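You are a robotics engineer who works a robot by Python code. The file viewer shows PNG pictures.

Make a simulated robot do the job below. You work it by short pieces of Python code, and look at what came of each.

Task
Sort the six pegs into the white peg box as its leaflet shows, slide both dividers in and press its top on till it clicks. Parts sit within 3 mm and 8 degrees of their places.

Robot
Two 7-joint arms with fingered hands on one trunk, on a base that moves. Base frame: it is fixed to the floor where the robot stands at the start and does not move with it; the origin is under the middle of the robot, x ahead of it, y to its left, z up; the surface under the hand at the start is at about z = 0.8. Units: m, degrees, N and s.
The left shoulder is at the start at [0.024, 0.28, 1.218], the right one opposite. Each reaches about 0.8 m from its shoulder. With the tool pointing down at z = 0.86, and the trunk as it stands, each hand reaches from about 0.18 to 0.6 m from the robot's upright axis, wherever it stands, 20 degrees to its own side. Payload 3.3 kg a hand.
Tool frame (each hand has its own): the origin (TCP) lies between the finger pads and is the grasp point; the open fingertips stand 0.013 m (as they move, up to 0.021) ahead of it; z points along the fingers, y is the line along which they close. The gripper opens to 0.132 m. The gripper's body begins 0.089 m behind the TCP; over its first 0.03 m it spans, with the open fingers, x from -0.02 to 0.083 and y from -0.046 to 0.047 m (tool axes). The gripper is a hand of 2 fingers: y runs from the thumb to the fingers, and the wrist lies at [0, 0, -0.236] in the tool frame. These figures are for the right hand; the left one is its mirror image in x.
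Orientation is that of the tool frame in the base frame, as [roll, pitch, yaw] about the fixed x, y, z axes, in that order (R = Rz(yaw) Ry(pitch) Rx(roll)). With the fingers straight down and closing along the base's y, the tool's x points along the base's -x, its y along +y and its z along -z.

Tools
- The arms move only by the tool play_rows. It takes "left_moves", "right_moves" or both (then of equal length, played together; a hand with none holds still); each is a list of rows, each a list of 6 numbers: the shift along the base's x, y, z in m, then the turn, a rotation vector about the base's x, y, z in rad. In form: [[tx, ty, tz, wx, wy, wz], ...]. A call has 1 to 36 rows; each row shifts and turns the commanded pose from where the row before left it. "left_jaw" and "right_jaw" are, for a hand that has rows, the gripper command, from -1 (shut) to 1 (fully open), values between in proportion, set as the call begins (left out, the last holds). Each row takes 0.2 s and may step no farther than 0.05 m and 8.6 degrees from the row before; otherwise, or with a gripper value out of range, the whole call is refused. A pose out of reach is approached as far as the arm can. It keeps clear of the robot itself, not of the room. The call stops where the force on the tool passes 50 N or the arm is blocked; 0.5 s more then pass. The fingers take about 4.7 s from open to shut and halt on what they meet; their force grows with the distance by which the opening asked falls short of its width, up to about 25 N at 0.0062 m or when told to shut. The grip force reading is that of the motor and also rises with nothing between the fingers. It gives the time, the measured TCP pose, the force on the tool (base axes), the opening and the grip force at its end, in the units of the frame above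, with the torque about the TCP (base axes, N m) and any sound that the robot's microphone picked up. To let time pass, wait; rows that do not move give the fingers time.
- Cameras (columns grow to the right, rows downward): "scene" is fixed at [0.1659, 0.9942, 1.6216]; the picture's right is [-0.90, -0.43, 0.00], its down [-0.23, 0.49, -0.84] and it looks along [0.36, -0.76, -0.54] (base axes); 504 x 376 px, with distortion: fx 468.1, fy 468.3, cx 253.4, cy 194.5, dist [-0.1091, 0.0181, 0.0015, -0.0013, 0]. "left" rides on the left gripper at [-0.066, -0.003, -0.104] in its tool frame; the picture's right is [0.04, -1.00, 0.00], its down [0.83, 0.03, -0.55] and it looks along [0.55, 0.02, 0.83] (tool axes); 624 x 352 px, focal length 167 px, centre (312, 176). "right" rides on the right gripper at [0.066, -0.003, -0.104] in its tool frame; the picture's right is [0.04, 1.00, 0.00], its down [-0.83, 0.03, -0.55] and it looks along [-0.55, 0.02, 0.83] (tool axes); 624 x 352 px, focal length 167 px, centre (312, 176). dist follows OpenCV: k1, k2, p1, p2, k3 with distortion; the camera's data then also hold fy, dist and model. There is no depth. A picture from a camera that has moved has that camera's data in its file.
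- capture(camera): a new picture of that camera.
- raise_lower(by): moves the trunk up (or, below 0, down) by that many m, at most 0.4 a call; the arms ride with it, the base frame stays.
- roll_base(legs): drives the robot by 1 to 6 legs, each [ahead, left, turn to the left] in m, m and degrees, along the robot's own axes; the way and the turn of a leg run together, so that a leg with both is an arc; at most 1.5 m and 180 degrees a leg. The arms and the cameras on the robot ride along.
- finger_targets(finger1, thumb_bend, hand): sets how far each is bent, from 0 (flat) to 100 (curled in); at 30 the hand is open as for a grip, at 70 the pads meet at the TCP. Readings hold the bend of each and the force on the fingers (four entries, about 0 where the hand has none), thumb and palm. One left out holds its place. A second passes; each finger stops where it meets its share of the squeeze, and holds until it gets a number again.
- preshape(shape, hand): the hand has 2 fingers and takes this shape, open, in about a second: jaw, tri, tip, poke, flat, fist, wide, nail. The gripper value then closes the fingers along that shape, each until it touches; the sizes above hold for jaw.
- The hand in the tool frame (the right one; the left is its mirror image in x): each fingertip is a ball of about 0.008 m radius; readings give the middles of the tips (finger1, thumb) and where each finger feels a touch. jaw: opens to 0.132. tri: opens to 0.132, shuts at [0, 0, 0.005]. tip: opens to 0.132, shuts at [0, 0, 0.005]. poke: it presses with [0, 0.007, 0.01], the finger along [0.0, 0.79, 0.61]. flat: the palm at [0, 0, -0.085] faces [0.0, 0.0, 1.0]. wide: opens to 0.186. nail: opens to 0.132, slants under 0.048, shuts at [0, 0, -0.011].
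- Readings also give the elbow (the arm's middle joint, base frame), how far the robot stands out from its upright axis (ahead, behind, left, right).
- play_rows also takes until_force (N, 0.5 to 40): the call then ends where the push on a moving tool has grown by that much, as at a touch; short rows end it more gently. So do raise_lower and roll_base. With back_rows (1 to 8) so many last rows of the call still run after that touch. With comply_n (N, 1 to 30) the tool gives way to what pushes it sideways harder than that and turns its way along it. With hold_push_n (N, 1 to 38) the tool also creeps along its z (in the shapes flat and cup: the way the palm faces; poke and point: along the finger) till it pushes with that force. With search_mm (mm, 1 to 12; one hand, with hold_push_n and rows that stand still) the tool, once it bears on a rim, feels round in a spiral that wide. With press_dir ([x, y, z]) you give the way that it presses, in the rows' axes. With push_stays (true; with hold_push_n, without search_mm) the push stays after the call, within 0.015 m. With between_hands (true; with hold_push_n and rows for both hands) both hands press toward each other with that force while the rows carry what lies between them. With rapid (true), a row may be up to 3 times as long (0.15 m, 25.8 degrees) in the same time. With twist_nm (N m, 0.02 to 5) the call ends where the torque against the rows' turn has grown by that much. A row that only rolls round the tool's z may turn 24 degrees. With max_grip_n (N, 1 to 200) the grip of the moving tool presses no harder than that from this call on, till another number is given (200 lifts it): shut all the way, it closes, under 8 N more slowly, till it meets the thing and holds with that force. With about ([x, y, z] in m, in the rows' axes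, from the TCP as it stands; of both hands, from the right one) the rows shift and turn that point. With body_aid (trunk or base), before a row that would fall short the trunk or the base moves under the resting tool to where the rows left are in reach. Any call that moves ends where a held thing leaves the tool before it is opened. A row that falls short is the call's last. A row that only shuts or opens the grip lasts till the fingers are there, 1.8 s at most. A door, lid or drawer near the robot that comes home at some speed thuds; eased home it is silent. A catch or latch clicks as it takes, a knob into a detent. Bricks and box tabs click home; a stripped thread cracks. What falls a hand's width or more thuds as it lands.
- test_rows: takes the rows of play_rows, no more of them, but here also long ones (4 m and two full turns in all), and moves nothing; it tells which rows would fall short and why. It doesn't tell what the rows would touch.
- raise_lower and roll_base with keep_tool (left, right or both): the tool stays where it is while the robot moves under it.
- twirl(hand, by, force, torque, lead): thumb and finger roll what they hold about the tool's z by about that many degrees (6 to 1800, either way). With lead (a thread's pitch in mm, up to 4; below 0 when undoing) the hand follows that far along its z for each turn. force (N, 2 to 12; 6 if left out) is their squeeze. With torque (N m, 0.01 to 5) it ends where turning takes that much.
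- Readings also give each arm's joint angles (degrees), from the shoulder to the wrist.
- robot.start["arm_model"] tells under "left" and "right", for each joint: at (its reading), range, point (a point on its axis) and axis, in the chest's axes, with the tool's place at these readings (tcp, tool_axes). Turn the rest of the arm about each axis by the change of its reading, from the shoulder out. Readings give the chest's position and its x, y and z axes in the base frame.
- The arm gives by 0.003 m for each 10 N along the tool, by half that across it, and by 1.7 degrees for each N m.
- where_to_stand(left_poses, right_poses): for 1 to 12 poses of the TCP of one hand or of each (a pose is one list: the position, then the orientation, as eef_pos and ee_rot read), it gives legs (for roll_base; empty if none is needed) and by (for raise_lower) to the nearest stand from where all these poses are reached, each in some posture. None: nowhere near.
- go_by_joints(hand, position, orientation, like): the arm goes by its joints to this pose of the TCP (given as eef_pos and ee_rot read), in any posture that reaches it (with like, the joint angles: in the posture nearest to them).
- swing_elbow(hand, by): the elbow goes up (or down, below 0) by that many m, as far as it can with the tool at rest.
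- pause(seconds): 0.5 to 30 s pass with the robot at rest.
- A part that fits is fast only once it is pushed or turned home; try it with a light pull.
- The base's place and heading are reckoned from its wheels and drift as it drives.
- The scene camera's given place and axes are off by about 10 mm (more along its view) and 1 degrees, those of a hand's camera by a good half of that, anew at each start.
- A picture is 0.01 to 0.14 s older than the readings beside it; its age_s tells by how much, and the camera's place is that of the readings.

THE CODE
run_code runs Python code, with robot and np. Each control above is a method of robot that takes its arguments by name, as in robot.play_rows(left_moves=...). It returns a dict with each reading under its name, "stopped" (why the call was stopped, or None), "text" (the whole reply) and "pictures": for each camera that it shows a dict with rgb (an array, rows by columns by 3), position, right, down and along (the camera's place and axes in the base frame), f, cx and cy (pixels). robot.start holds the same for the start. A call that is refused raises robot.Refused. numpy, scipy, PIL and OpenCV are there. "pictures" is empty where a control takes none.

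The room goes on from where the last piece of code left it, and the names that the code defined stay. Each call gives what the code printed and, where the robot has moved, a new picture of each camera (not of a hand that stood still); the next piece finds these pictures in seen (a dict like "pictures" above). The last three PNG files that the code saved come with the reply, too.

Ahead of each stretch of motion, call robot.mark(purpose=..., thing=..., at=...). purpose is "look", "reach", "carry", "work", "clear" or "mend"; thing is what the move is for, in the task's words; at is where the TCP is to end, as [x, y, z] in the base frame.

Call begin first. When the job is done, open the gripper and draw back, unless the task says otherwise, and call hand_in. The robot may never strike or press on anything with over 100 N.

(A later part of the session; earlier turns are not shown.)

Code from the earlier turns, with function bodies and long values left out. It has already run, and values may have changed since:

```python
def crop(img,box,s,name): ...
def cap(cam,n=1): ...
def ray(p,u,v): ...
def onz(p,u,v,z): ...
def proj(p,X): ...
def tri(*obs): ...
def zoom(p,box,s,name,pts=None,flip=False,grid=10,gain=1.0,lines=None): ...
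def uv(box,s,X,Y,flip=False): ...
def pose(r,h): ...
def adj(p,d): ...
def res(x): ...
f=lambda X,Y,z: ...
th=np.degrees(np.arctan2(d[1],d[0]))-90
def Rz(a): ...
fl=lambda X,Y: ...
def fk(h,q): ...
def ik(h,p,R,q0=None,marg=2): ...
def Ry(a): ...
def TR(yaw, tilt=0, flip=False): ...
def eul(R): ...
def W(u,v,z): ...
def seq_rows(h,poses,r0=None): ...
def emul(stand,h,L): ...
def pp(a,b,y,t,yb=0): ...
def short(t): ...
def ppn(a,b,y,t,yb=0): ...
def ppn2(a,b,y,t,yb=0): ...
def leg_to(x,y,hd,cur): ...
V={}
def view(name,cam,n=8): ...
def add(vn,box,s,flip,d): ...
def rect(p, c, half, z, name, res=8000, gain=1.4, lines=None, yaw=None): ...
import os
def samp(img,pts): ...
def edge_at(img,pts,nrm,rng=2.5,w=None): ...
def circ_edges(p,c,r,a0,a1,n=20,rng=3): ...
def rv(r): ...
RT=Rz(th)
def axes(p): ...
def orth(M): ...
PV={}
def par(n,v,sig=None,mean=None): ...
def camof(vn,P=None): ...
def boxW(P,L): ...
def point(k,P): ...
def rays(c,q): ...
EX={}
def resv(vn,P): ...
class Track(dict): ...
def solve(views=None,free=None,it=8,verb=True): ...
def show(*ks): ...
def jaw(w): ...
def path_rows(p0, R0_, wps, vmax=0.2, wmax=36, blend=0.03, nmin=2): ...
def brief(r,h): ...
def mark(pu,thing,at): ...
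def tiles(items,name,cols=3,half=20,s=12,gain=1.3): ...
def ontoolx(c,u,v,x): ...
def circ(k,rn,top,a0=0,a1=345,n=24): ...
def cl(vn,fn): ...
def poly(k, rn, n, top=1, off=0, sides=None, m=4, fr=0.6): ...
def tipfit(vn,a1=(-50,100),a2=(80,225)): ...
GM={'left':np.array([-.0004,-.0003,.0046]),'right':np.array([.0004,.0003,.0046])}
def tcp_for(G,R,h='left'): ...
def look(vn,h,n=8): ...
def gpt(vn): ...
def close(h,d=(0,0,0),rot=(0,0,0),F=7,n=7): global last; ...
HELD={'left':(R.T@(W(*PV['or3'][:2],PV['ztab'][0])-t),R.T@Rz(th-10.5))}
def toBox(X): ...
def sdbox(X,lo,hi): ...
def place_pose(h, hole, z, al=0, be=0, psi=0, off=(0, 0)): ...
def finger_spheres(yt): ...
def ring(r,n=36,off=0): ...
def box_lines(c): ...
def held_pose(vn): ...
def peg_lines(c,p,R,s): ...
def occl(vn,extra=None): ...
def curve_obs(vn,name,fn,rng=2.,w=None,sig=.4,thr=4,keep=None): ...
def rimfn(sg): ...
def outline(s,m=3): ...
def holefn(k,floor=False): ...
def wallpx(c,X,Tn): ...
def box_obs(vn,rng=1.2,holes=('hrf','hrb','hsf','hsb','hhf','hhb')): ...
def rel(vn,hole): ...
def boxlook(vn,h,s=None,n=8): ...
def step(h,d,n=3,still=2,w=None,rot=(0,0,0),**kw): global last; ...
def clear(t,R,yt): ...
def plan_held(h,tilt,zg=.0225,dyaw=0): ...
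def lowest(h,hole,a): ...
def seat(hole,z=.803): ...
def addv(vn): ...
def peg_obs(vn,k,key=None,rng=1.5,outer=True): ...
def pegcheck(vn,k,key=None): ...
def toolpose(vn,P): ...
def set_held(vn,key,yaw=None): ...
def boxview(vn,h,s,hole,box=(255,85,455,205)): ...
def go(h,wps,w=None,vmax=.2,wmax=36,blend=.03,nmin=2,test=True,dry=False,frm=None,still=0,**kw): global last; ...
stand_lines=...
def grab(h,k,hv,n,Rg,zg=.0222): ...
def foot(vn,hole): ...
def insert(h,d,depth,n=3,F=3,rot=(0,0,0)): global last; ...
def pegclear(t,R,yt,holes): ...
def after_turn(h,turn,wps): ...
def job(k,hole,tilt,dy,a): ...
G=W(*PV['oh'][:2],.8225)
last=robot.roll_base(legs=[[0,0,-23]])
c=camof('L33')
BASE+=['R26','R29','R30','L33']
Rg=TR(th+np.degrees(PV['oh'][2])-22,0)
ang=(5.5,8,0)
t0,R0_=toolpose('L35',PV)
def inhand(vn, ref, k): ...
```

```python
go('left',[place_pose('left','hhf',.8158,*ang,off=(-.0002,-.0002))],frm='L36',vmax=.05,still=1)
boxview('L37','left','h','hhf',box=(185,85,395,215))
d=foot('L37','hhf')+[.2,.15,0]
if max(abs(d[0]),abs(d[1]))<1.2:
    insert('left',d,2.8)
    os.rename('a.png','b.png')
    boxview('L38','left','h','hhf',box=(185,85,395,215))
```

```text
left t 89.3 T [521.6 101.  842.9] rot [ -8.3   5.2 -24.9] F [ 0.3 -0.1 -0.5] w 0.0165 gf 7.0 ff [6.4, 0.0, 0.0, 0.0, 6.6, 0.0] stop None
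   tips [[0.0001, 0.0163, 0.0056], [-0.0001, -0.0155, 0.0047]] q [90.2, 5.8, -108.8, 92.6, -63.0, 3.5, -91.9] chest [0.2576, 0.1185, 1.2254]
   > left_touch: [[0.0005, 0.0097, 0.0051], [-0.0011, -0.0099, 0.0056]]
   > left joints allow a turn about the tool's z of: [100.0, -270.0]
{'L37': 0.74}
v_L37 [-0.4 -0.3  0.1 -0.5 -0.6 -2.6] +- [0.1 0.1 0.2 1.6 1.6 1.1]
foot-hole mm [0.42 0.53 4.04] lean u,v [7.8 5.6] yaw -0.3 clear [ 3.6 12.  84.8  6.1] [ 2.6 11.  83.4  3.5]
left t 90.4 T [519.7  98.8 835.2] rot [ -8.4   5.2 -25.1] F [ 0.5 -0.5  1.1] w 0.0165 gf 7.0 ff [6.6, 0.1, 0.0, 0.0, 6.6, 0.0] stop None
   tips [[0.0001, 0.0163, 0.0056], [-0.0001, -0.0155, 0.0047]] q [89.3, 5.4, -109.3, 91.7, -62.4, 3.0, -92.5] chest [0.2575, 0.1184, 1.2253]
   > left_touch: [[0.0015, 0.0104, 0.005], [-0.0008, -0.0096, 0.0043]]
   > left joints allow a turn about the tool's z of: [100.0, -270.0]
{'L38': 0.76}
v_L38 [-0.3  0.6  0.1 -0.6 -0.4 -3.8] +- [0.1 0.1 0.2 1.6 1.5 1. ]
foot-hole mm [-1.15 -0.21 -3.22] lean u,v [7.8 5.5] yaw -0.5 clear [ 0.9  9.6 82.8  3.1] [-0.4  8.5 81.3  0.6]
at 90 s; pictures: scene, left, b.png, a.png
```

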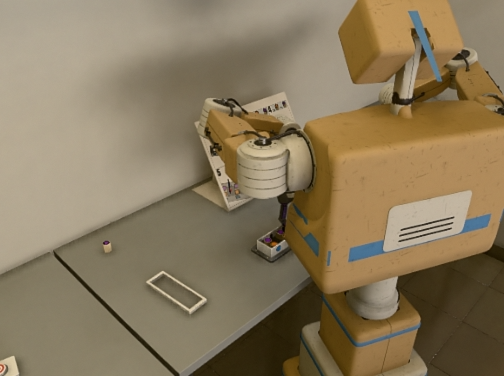

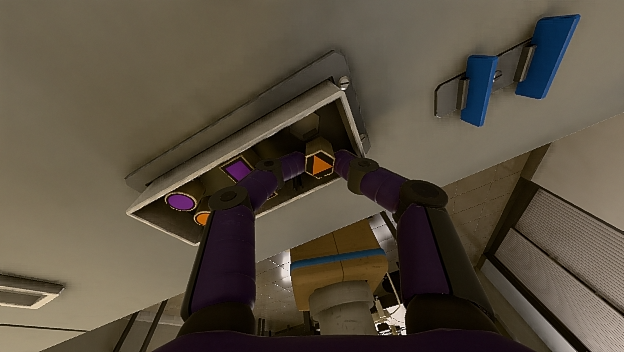

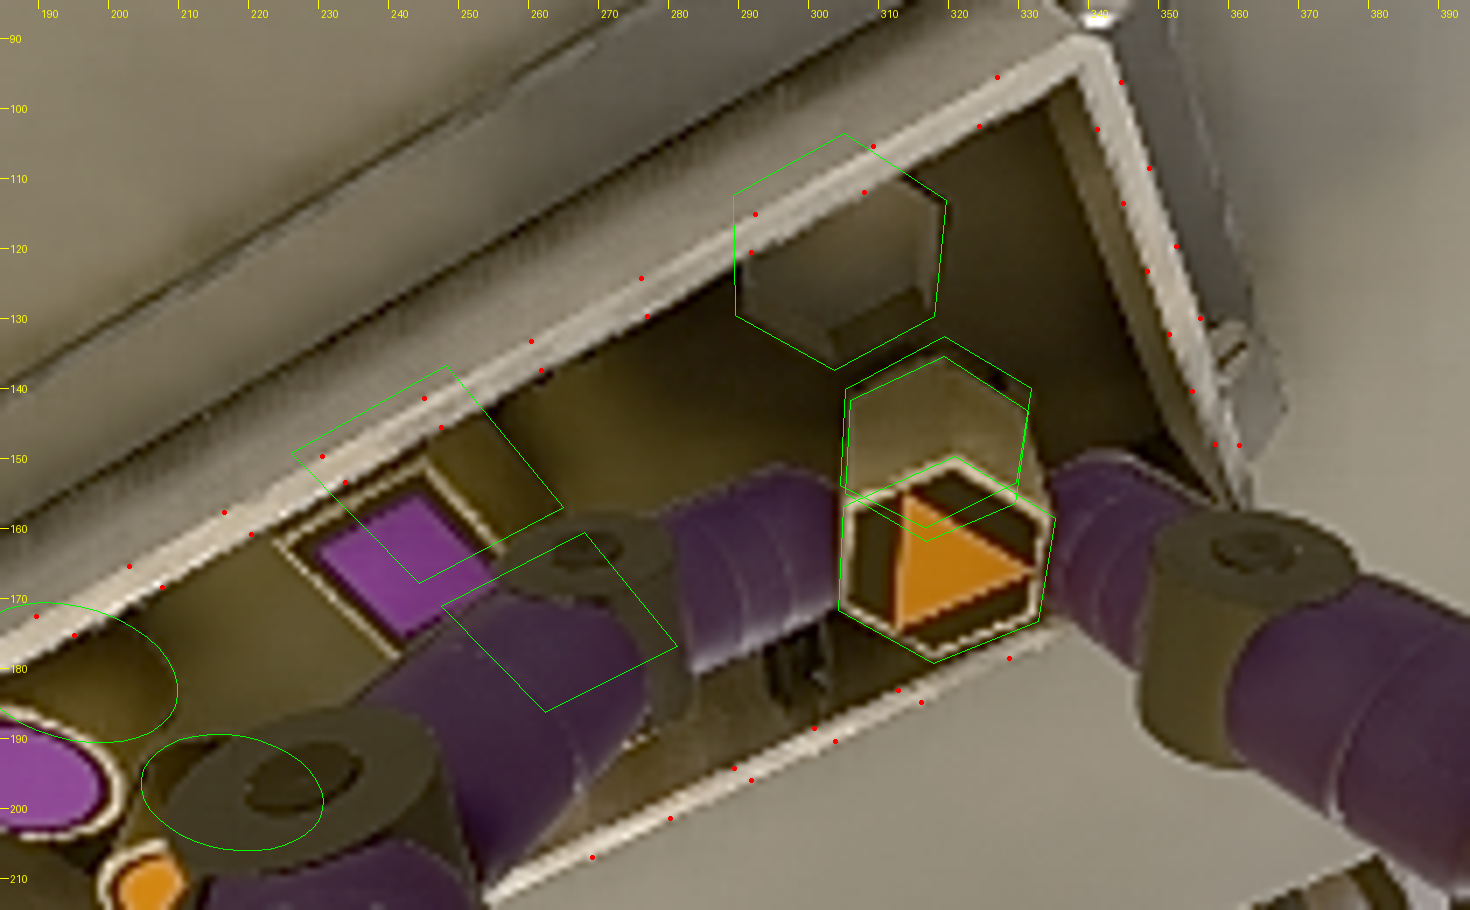

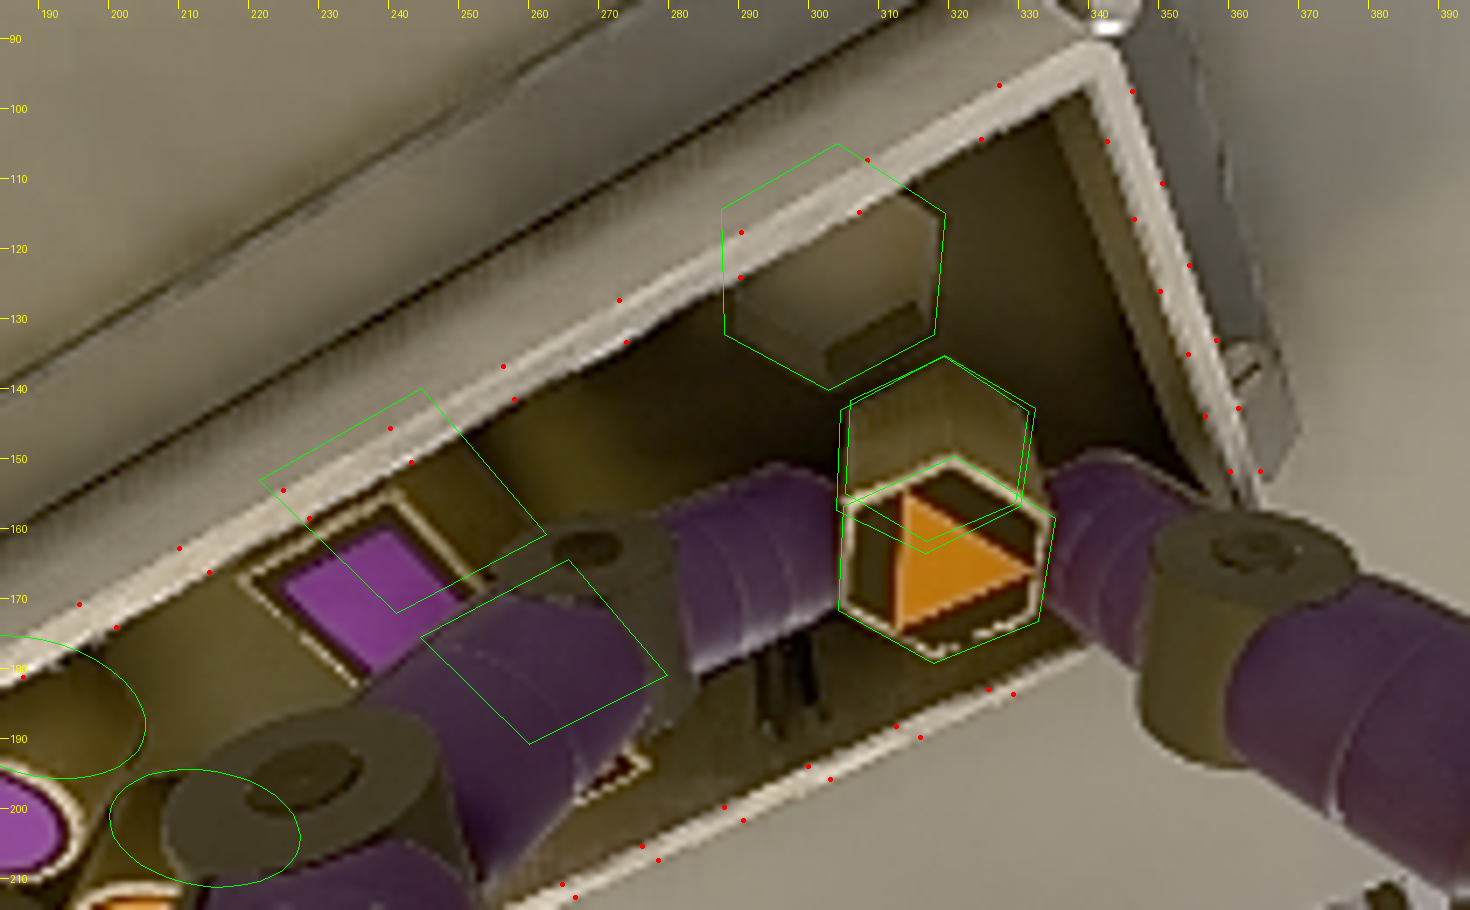

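```python
mark('clear','orange six-sided peg',np.array(last['left_eef_pos'])+[0,0,.025])
step('left',(.7,.1,0),n=1,still=2,w=.0235)
q=boxlook('L39','left','h'); c=camof('L39')
zoom(V['L39'],(185,85,395,215),7,'a.png',lines=sum([peg_lines(c,*seat(k))[1:] for k in('hhf','hsb','hrb')],[]),gain=1.6)
```

```text
left t 91.6 T [521.5  99.7 834.7] rot [ -8.5   5.3 -25. ] F [1.2 0.4 0.9] w 0.0228 gf 0.1 ff [0.0, 0.1, 0.0, 0.0, 0.3, 0.1] stop None
   tips [[-0.0001, 0.0186, 0.0057], [-0.0001, -0.0188, 0.0042]] q [89.2, 5.5, -109.4, 91.7, -62.4, 3.0, -92.5] chest [0.2576, 0.1184, 1.2254]
   > left_mean force: [0.04, 0.16, 0.08]
   > right_mean force: [0.19, -0.2, -0.14]
   > left joints allow a turn about the tool's z of: [100.0, -270.0]
{'L39': 0.72}
v_L39 [-0.4  0.3 -0.5 -0.9 -1.  -3. ] +- [0.1 0.1 0.2 1.6 1.5 1. ]
at 92 s; pictures: scene, left, a.png
```

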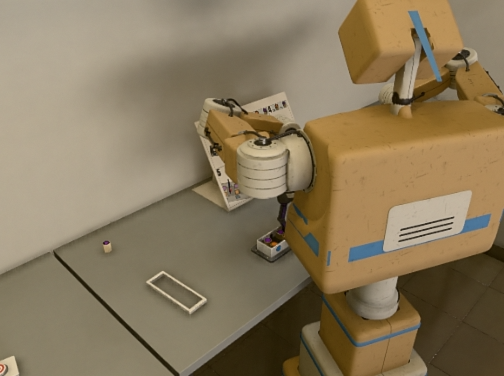

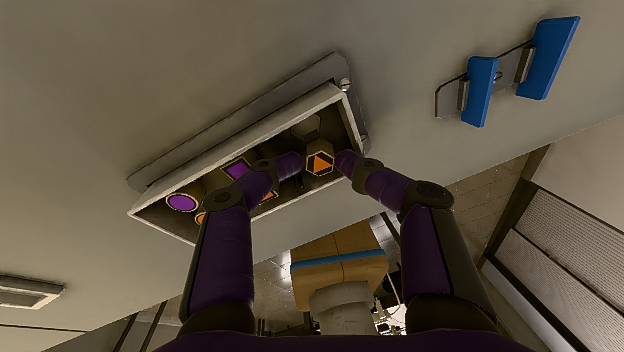

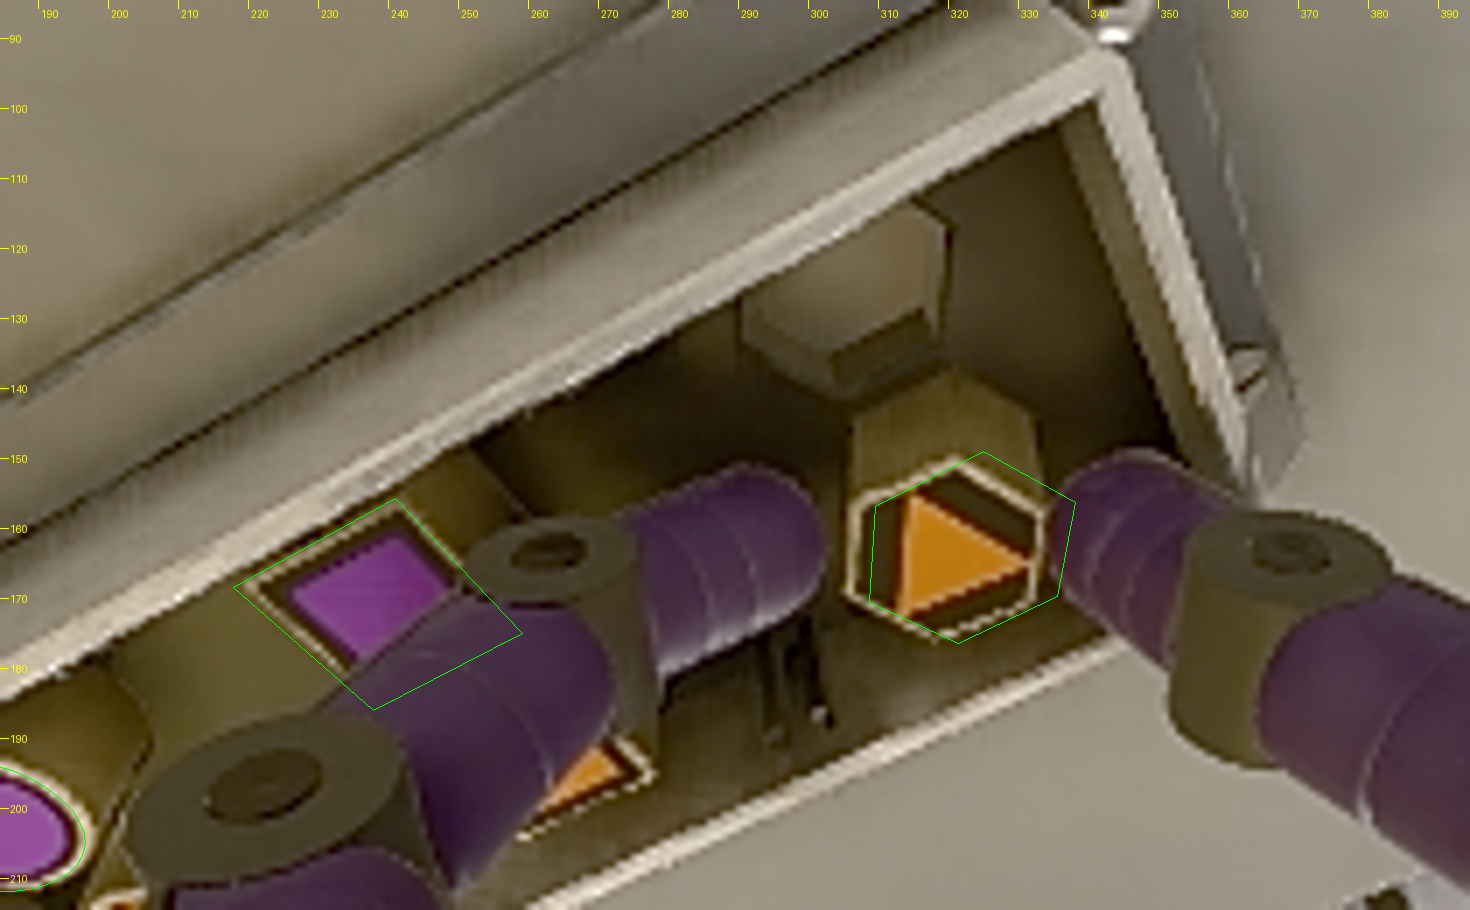

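```python
t,R=toolpose('L39',PV); up=(t+RT@[.003,.002,.025],R)
go('left',[up],frm='L39',vmax=.08,test=False)
q=boxlook('L40','left'); c=camof('L40')
zoom(V['L40'],(185,85,395,215),7,'a.png',lines=sum([peg_lines(c,*seat(k))[1:] for k in('hhf','hsb','hrb')],[]),gain=1.6)
for tilt in(5,8,11):
    J=job('ph','hhb',tilt,-21,(8,-6,0)); go('left',[(W(.6,.17,.89),TR(th-10,0))]+J,dry=True,vmax=.24,wmax=42)
```

```text
left t 92.7 T [524.5 101.8 861. ] rot [ -8.2   5.2 -25. ] F [ 0.2 -0.9  0. ] w 0.0235 gf 0.1 ff [0.0, 0.0, 0.0, 0.1, 0.0, 0.0] stop None
   tips [[-0.0001, 0.0186, 0.0057], [-0.0001, -0.0199, 0.0051]] q [92.3, 6.8, -107.3, 94.5, -64.5, 5.0, -90.9] chest [0.2576, 0.1185, 1.2254]
   > left joints allow a turn about the tool's z of: [100.0, -270.0]
{'L40': 0.63}
v_L40 [-1.4 -0.2 -0.1 -0.9 -0.  -2.8] +- [0.1 0.1 0.2 1.6 1.7 1.1]
29 every row is in reach
29 every row is in reach
29 every row is in reach
at 93 s; pictures: scene, left, a.png
```

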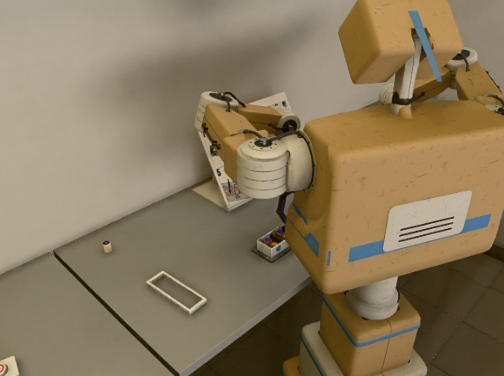

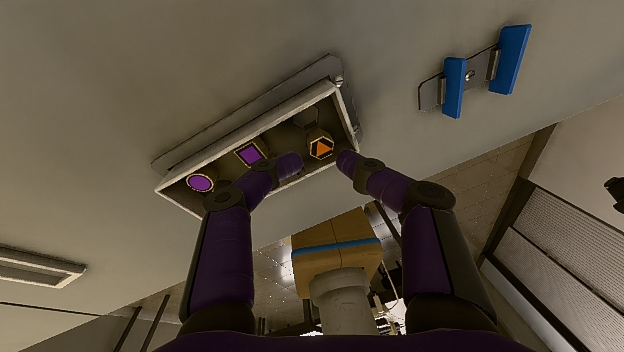

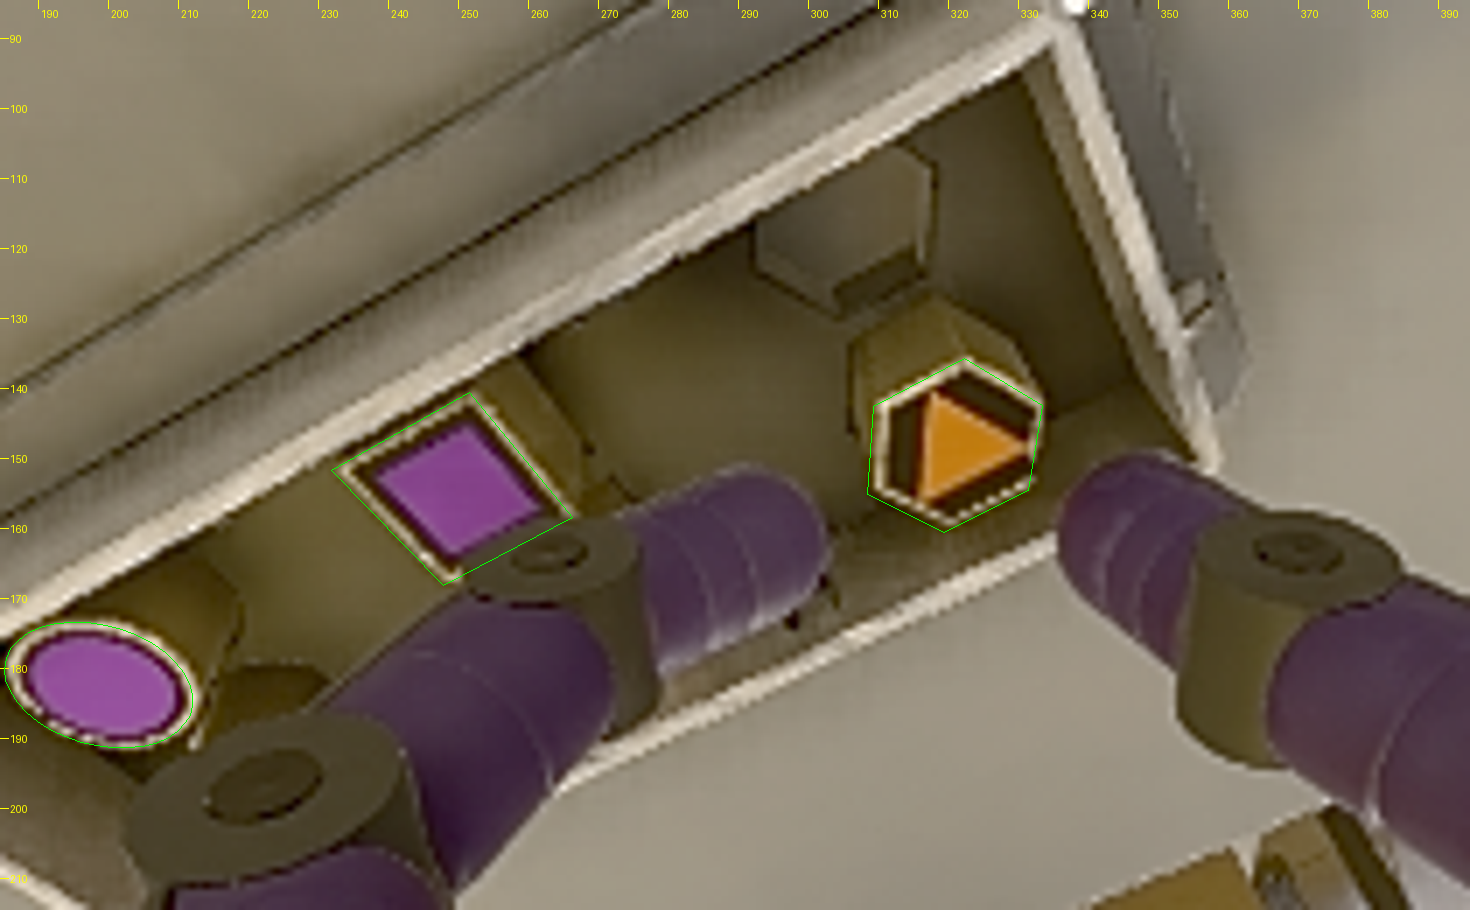

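```python
Rg=TR(th+np.degrees(PV['ph'][2])+20,8); G=W(*PV['ph'][:2],.8225)
mark('reach','purple six-sided peg',tcp_for(G,Rg))
go('left',[(W(.6,.19,.89),TR(th-10,0)),(tcp_for(G+RT@[-.006,-.008,.052],Rg),Rg),(tcp_for(G+[0,0,.02],Rg),Rg)],w=.034,frm='L40',still=1,vmax=.19)
look('L41','left'); c=camof('L41')
zoom(V['L41'],(275,115,365,190),12,'a.png',lines=stand_lines(c,'ph'),gain=1.3)
```

```text
left t 97.7 T [861.3 536.  845.8] rot [-0.1 -7.8 36.5] F [-0.3 -0.  -0.1] w 0.0341 gf 0.0 ff [0.0, 0.0, 0.1, 0.0, 0.0, 0.1] stop None
   tips [[-0.0002, 0.0239, 0.0044], [0.0002, -0.025, 0.005]] q [91.5, 46.0, -122.5, 39.8, -63.9, 17.5, -117.4] chest [0.2587, 0.1208, 1.2184]
   > left joints allow a turn about the tool's z of: [70.0, -320.0]
at 98 s; pictures: scene, left, a.png
```

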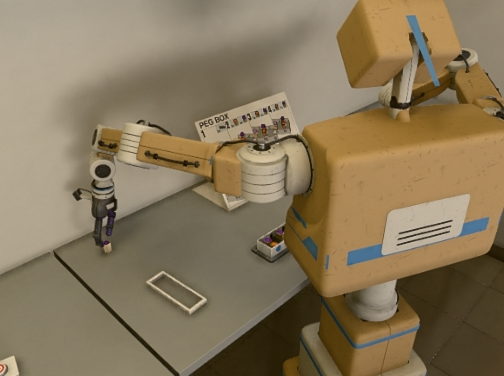

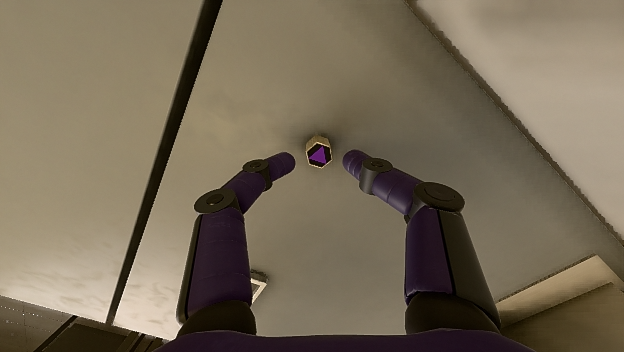

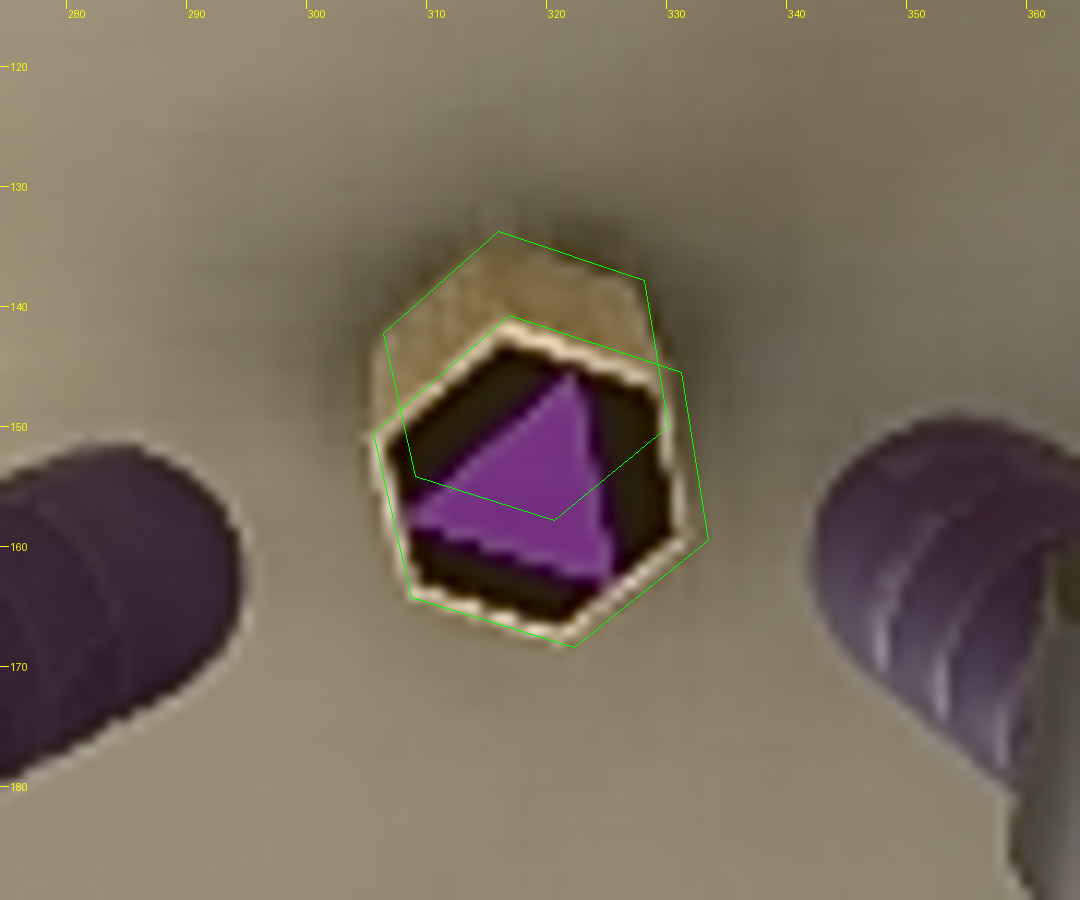

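```python
for it in range(3):
    peg_obs('L41','ph',rng=1.8 if it==0 else 1.3,outer=it>0); solve(['L41'],['ph'],it=3,verb=False)
show('ph')
Rg=TR(th+np.degrees(PV['ph'][2])+20,8)
grab('left','ph','L41',42,Rg,zg=.0222)
```

```text
ph [861.1 536.6 282.5] +- [ 0.1  0.1 20. ]
left t 99.2 T [860.1 535.5 825.1] rot [ 0.1 -8.  36.2] F [0.3 0.1 0.4] w 0.0341 gf 0.1 ff [0.0, 0.0, 0.0, 0.1, 0.0, 0.0] stop None
   tips [[-0.0002, 0.0239, 0.0044], [0.0002, -0.025, 0.005]] q [87.8, 44.5, -122.6, 37.5, -60.9, 18.2, -117.0] chest [0.2588, 0.1208, 1.2183]
   > left joints allow a turn about the tool's z of: [70.0, -310.0]
{'L42': 0.62}
peg-grip mm [ 0.4  -0.13  0.64] tool [-0.33 -0.34 -0.6 ] peg yaw 15.6
left t 101.3 T [860.3 535.8 825.2] rot [ 0.1 -8.  36.2] F [-0.3  0.1 -0.5] w 0.0174 gf 7.8 ff [5.6, 0.1, 0.1, 0.1, 5.6, 0.1] stop None
   tips [[0.0, 0.0158, 0.0044], [0.0005, -0.0158, 0.0042]] q [87.8, 44.5, -122.6, 37.4, -60.9, 18.2, -117.0] chest [0.2588, 0.1208, 1.2183]
   > left_mean force: [0.0, -0.14, -0.13]
   > left_touch: [[-0.0005, 0.0111, 0.005], [0.0012, -0.0099, 0.0046]]
   > right_mean force: [0.11, 0.06, -0.2]
   > left joints allow a turn about the tool's z of: [70.0, -310.0]
{'L43': 0.79}
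peg-grip mm [-0.89  0.63  0.55] tool [ 0.27  1.04 -0.59] peg yaw 13.0
at 101 s; pictures: scene, left, a.png
```

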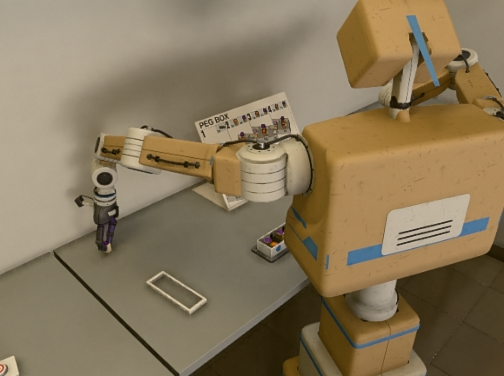

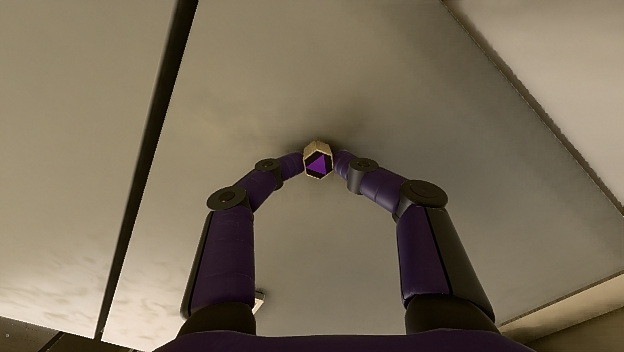

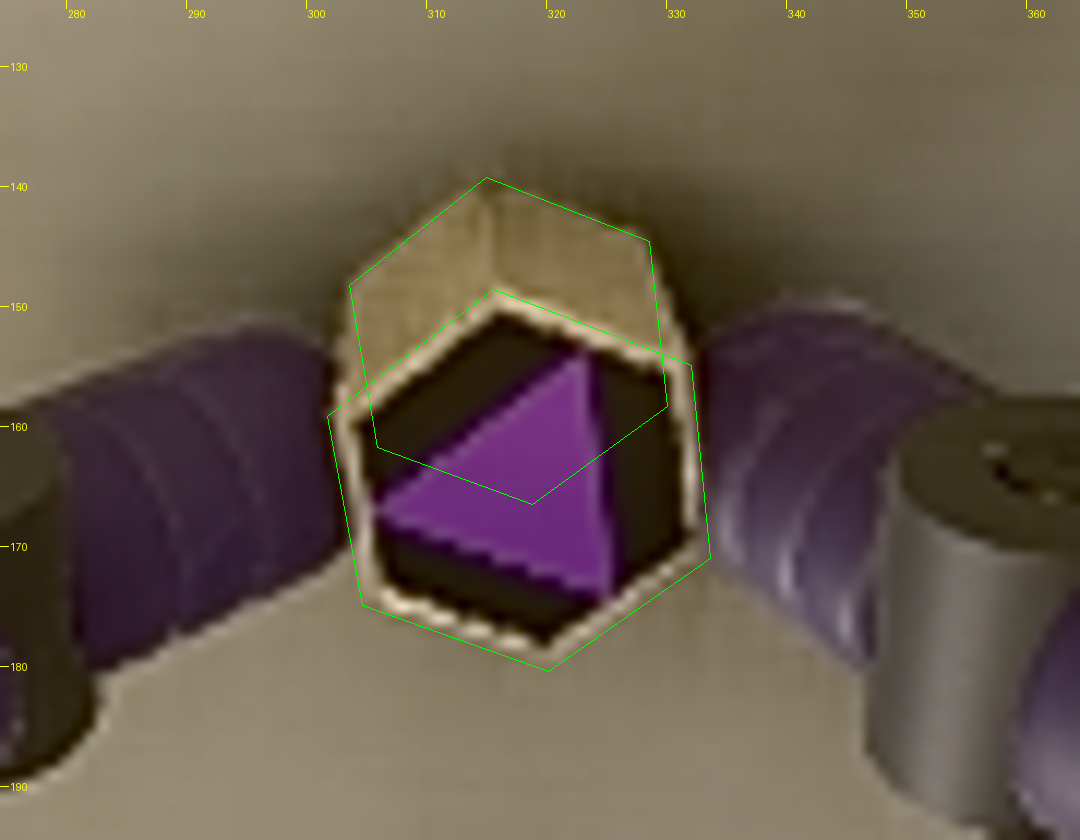

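```python
par('acap',.0088,.002); del EX['L43']['ph_o']
for it in range(3):
    q=curve_obs('L43','cap',poly('ph3','acap',6,m=5),1.2,[1,1,1],keep=True); peg_obs('L43','ph','ph3',rng=1.2,outer=False); solve(['L43'],['ph3','acap'],it=3,verb=it==2)
show('ph3','acap'); h0=HELD['left'][0]; set_held('L43','ph3'); print(h0,HELD['left'][0])
for a in[(8,-6,0),(7.5,-6,0),(7,-6,0),(7,-5,0)]: print(a,lowest('left','hhb',a),pegclear(*place_pose('left','hhb',.8085,*a),.0165,['hhf','hsf','hsb']))
ang=(7.5,-6,0); t0,R0_=toolpose('L43',PV)
mark('carry','purple six-sided peg',place_pose('left','hhb',.8085,*ang)[0])
go('left',[(t0+RT@[-.005,-.005,.05],R0_),place_pose('left','hhb',.864,*ang,off=(.004,.004)),place_pose('left','hhb',.839,*ang)],frm='L43',vmax=.17,blend=.025,still=2)
boxview('L44','left','h','hhb',box=(175,65,385,215))
```

```text
{'L43': 0.65}
ph3 [859.9 537.9 228.9] +- [ 0.1  0.1 16.2]
acap [9.1] +- [0.1]
[0.0034 0.0008 0.0263] [0.0032 0.0007 0.0263]
(8, -6, 0) [(0.8023, array([ 7.9,  0.6, 79.8,  1.2])), (0.814, array([10.1,  0. , 82.2,  2.5]))] [5.2 8.8 8.8]
(7.5, -6, 0) [(0.8023, array([ 7.9,  0.6, 80.4,  0.8])), (0.8143, array([10.4,  0. , 83. ,  2.3]))] [5.  9.2 9.2]
(7, -6, 0) [(0.8023, array([ 8. ,  0.6, 81. ,  0.5])), (0.8145, array([10.7,  0.1, 83.7,  2.1]))] [4.9 9.6 9.6]
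(7, -5, 0) [(0.8023, array([ 8.7,  0.2, 81.1,  0.5])), (0.8153, array([11.7,  0. , 84.2,  2.3]))] [5.1 9.8 9.8]
left t 106.5 T [541.1  96.9 865.7] rot [ -9.2 -10.5  24.7] F [ 0.  -0.6 -0.6] w 0.017 gf 7.1 ff [5.7, 0.1, 0.0, 0.1, 5.7, 0.1] stop None
   tips [[-0.0003, 0.0176, 0.0048], [-0.0002, -0.0149, 0.0046]] q [100.4, -6.0, -113.9, 102.6, -70.1, -8.9, -22.3] chest [0.2568, 0.1187, 1.2159]
   > left_mean force: [-0.17, 0.32, -0.15]
   > left_touch: [[-0.0009, 0.0113, 0.0049], [0.0011, -0.0091, 0.0041]]
   > right_mean force: [-0.24, 0.21, 0.14]
   > left joints allow a turn about the tool's z of: [150.0, -200.0]
{'L44': 0.64}
v_L44 [ 0.4  0.3  0.6  0.2 -0.3 -3.7] +- [0.1 0.2 0.2 1.6 1.7 1. ]
foot-hole mm [ 1.89 -2.14 28.31] lean u,v [-5.9  7.4] yaw 0.1 clear [31.7 20.9 98.8 21.6] [30.3 21.1 97.  21.1]
at 107 s; pictures: scene, left, a.png
```

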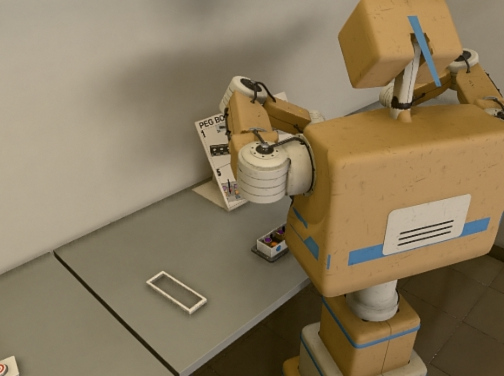

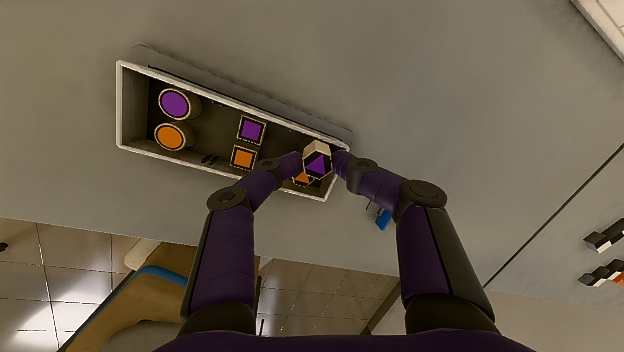

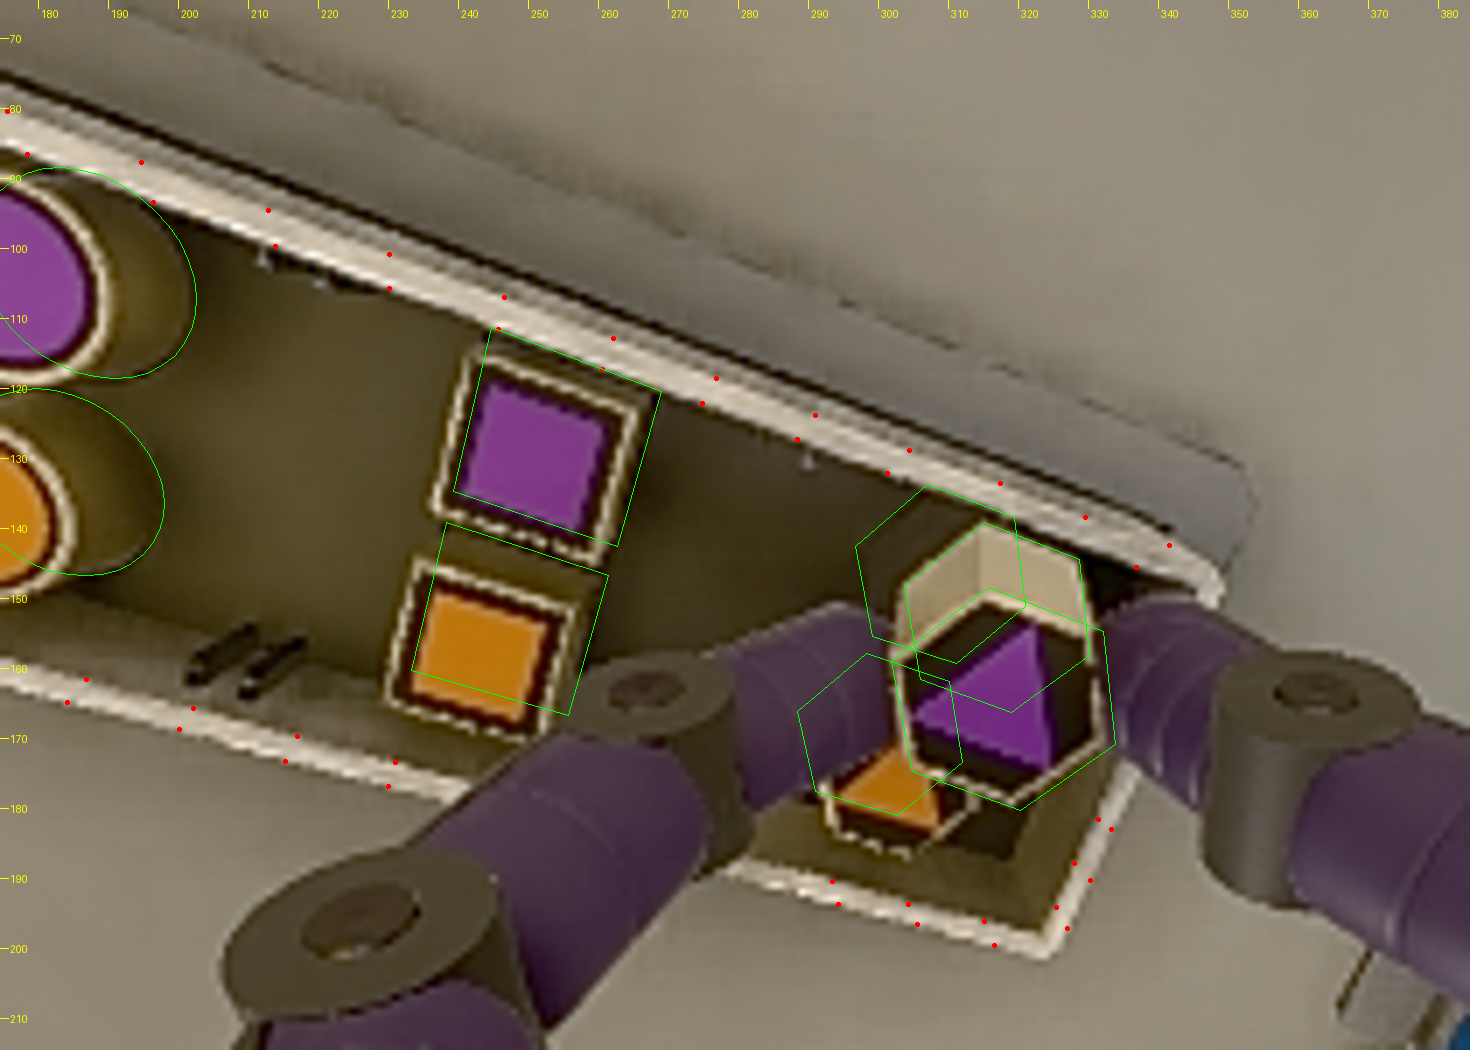

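```python
def inhand_h(vn,ref,k):
    nm=vn+'h'; V[nm]=dict(V[ref]); V[nm]['rgb']=V[vn]['rgb']; addv(nm); PV['v_'+nm][:]=PV['v_'+ref]; par(k+'4',PV.get(k+'4',PV[k+'3']))
    for it in range(3):
        curve_obs(nm,'cap',poly(k+'4','acap',6,m=5),1.4,[1,1,1],keep=True); peg_obs(nm,k,k+'4',rng=1.4,outer=False); solve([nm],[k+'4'],it=3,verb=it==2)
    print('change',((PV[k+'4']-PV[k+'3'])*[1000,1000,57.3]).round(2)); set_held(nm,k+'4')
inhand_h('L44','L43','ph'); rel('L44','hhb')
ang=(7.5,-7,0)
go('left',[place_pose('left','hhb',.833,*ang,off=(.0005,-.0005)),place_pose('left','hhb',.8162,*ang,off=(.0003,-.0003))],frm='L44',vmax=.045,still=1,blend=.004)
boxview('L45','left','h','hhb',box=(175,65,385,215)); inhand_h('L45','L43','ph'); rel('L45','hhb')
```

```text
{'L44h': 0.75}
change [-0.3   0.64 -0.21]
foot-hole mm [ 1.74 -1.45 28.21] lean u,v [-5.9  7.4] yaw -0.1 clear [31.7 20.9 98.8 21.6] [30.3 21.1 97.  21.1]
left t 107.8 T [539.4  99.1 841.7] rot [ -9.4 -11.5  24.8] F [-0.4 -0.4  0.2] w 0.017 gf 7.4 ff [5.6, 0.0, 0.1, 0.1, 5.7, 0.0] stop None
   tips [[-0.0003, 0.0176, 0.0048], [-0.0002, -0.0149, 0.0046]] q [97.1, -7.7, -116.6, 100.7, -69.1, -12.4, -22.3] chest [0.2568, 0.1187, 1.2159]
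   > left_touch: [[-0.0007, 0.0107, 0.0054], [-0.0002, -0.0092, 0.0044]]
   > left joints allow a turn about the tool's z of: [120.0, -200.0]
{'L45': 0.72}
v_L45 [-0.2 -0.6  0.3 -0.4 -0.3 -2.8] +- [0.1 0.1 0.2 1.5 1.6 0.9]
foot-hole mm [ 0.73 -0.    3.95] lean u,v [-7.   7.2] yaw -0.2 clear [12.2  1.1 85.6  4.6] [11.1  0.3 84.2  2. ]
{'L45h': 0.74}
change [-0.33  0.64 -0.37]
foot-hole mm [ 0.7  -0.    3.94] lean u,v [-7.   7.2] yaw -0.4 clear [12.2  1.1 85.6  4.6] [11.1  0.3 84.2  2. ]
at 108 s; pictures: scene, left, a.png
```

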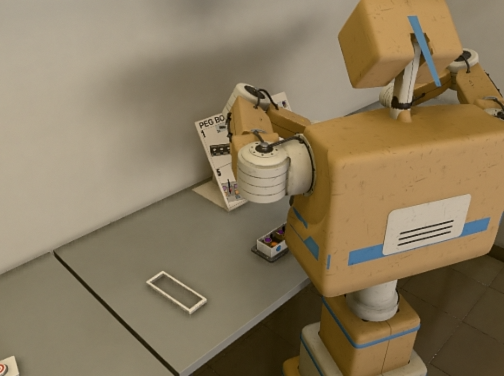

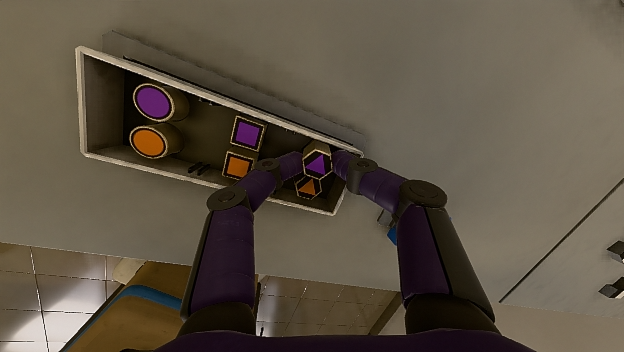

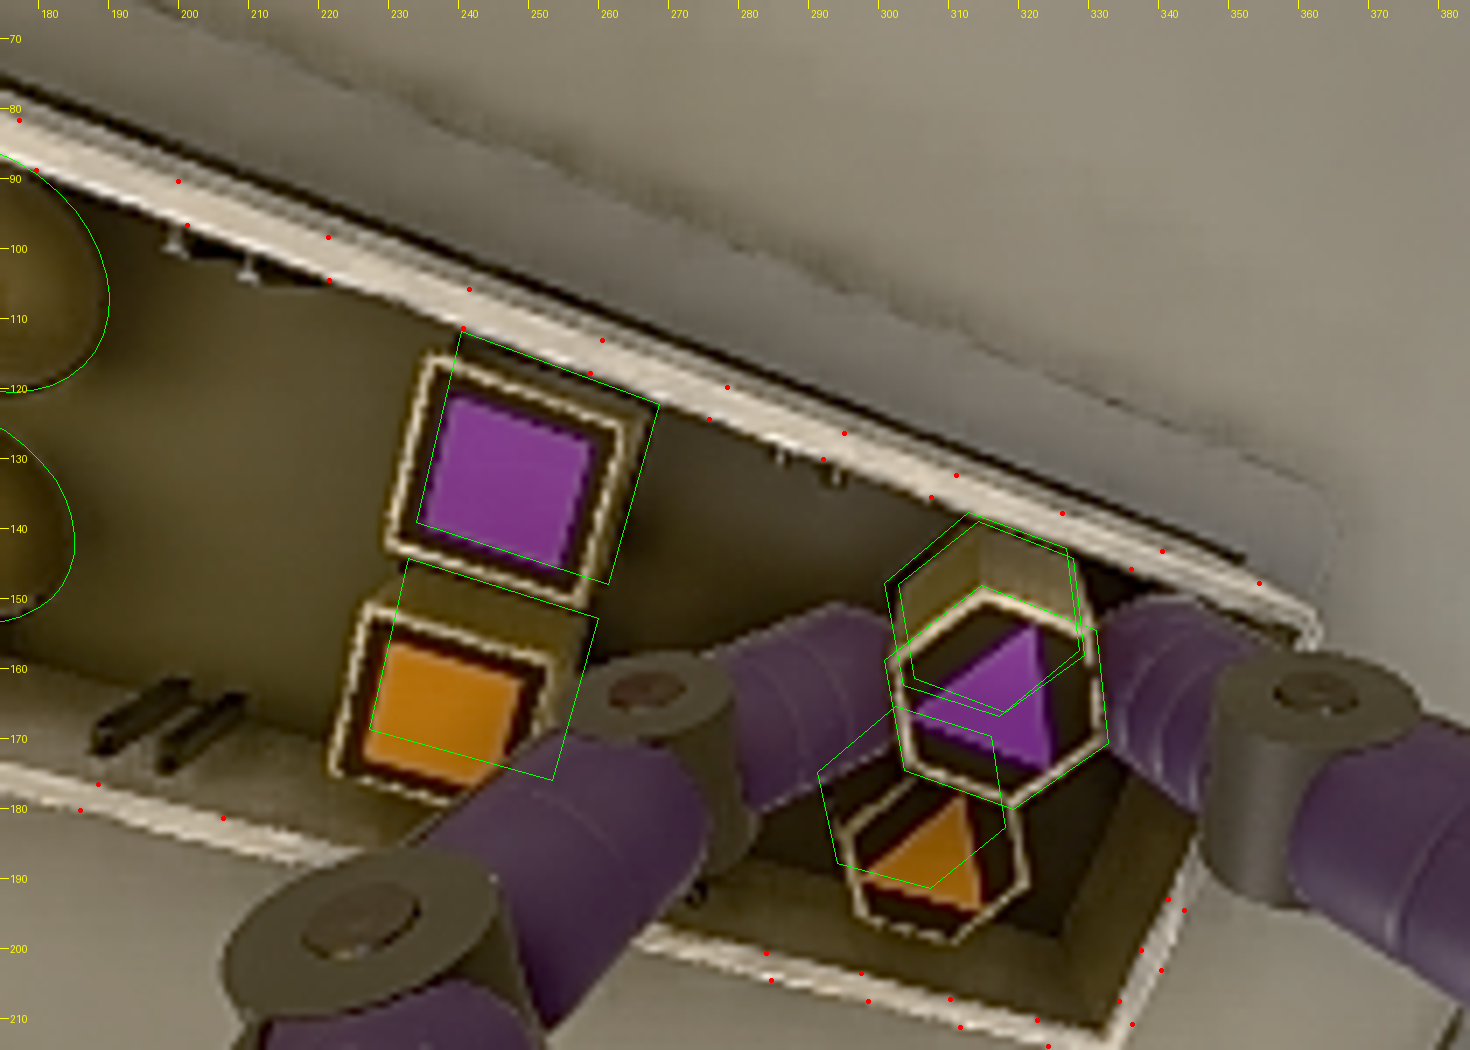

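```python
d=foot('L45','hhb')+[-.1,.1,0]
insert('left',d,2.6,rot=(0,0,.3))
boxview('L46','left','h','hhb',box=(175,65,385,215)); inhand_h('L46','L43','ph'); rel('L46','hhb')
d=foot('L46','hhb')
if last['stopped'] is None and np.hypot(d[0],d[1])<1.1 and d[2]<-1.5:
    os.rename('a.png','b.png')
    mark('clear','purple six-sided peg',np.array(last['left_eef_pos'])+[0,0,.025])
    step('left',(-.4,.7,0),n=1,still=2,w=.0235)
    q=boxlook('L47','left','h'); c=camof('L47')
    zoom(V['L47'],(175,65,385,215),7,'a.png',lines=sum([peg_lines(c,*seat(k))[1:] for k in('hhf','hhb','hsb')],[]),gain=1.6)
```

```text
left t 109.0 T [537.8  98.7 834.6] rot [ -9.4 -11.5  24.8] F [0.3 0.7 0.1] w 0.017 gf 7.1 ff [5.8, 0.1, 0.0, 0.0, 5.8, 0.0] stop None
   tips [[-0.0003, 0.0176, 0.0048], [-0.0002, -0.0149, 0.0046]] q [96.2, -8.0, -117.3, 100.1, -68.7, -13.2, -22.4] chest [0.2567, 0.1186, 1.2159]
   > left_touch: [[-0.001, 0.0109, 0.0053], [0.0012, -0.0086, 0.0044]]
   > left joints allow a turn about the tool's z of: [110.0, -200.0]
{'L46': 0.68}
v_L46 [ 0.1 -0.5  0.  -0.3 -0.  -3.4] +- [0.1 0.1 0.1 1.5 1.6 0.8]
foot-hole mm [-0.64 -0.03 -2.61] lean u,v [-7.   7.2] yaw -0.4 clear [ 8.3  1.5 83.3  2.3] [ 7.2  0.3 81.8 -0.2]
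{'L46h': 0.71}
change [-0.34  0.61 -0.39]
foot-hole mm [-0.66 -0.05 -2.61] lean u,v [-7.   7.2] yaw -0.4 clear [ 8.3  1.5 83.3  2.3] [ 7.2  0.3 81.8 -0.2]
left t 110.7 T [537.7  98.8 834.6] rot [ -9.4 -11.5  24.8] F [0.1 0.3 0.2] w 0.0234 gf 0.0 ff [0.0, 0.0, 0.1, 0.0, 0.7, 0.0] stop None
   tips [[0.0001, 0.0198, 0.0048], [-0.0002, -0.0199, 0.0044]] q [96.2, -8.0, -117.3, 100.2, -68.7, -13.2, -22.4] chest [0.2567, 0.1187, 1.2159]
   > left_mean force: [0.02, 0.36, -0.04]
   > left_touch: [-, [0.0041, -0.0286, 0.004]]
   > right_mean force: [0.13, 0.26, -0.07]
   > left joints allow a turn about the tool's z of: [120.0, -200.0]
{'L47': 0.75}
v_L47 [ 0.1  0.2  0.  -0.4 -0.2 -3.1] +- [0.1 0.1 0.1 1.5 1.6 0.8]
at 111 s; pictures: scene, left, b.png, a.png
```

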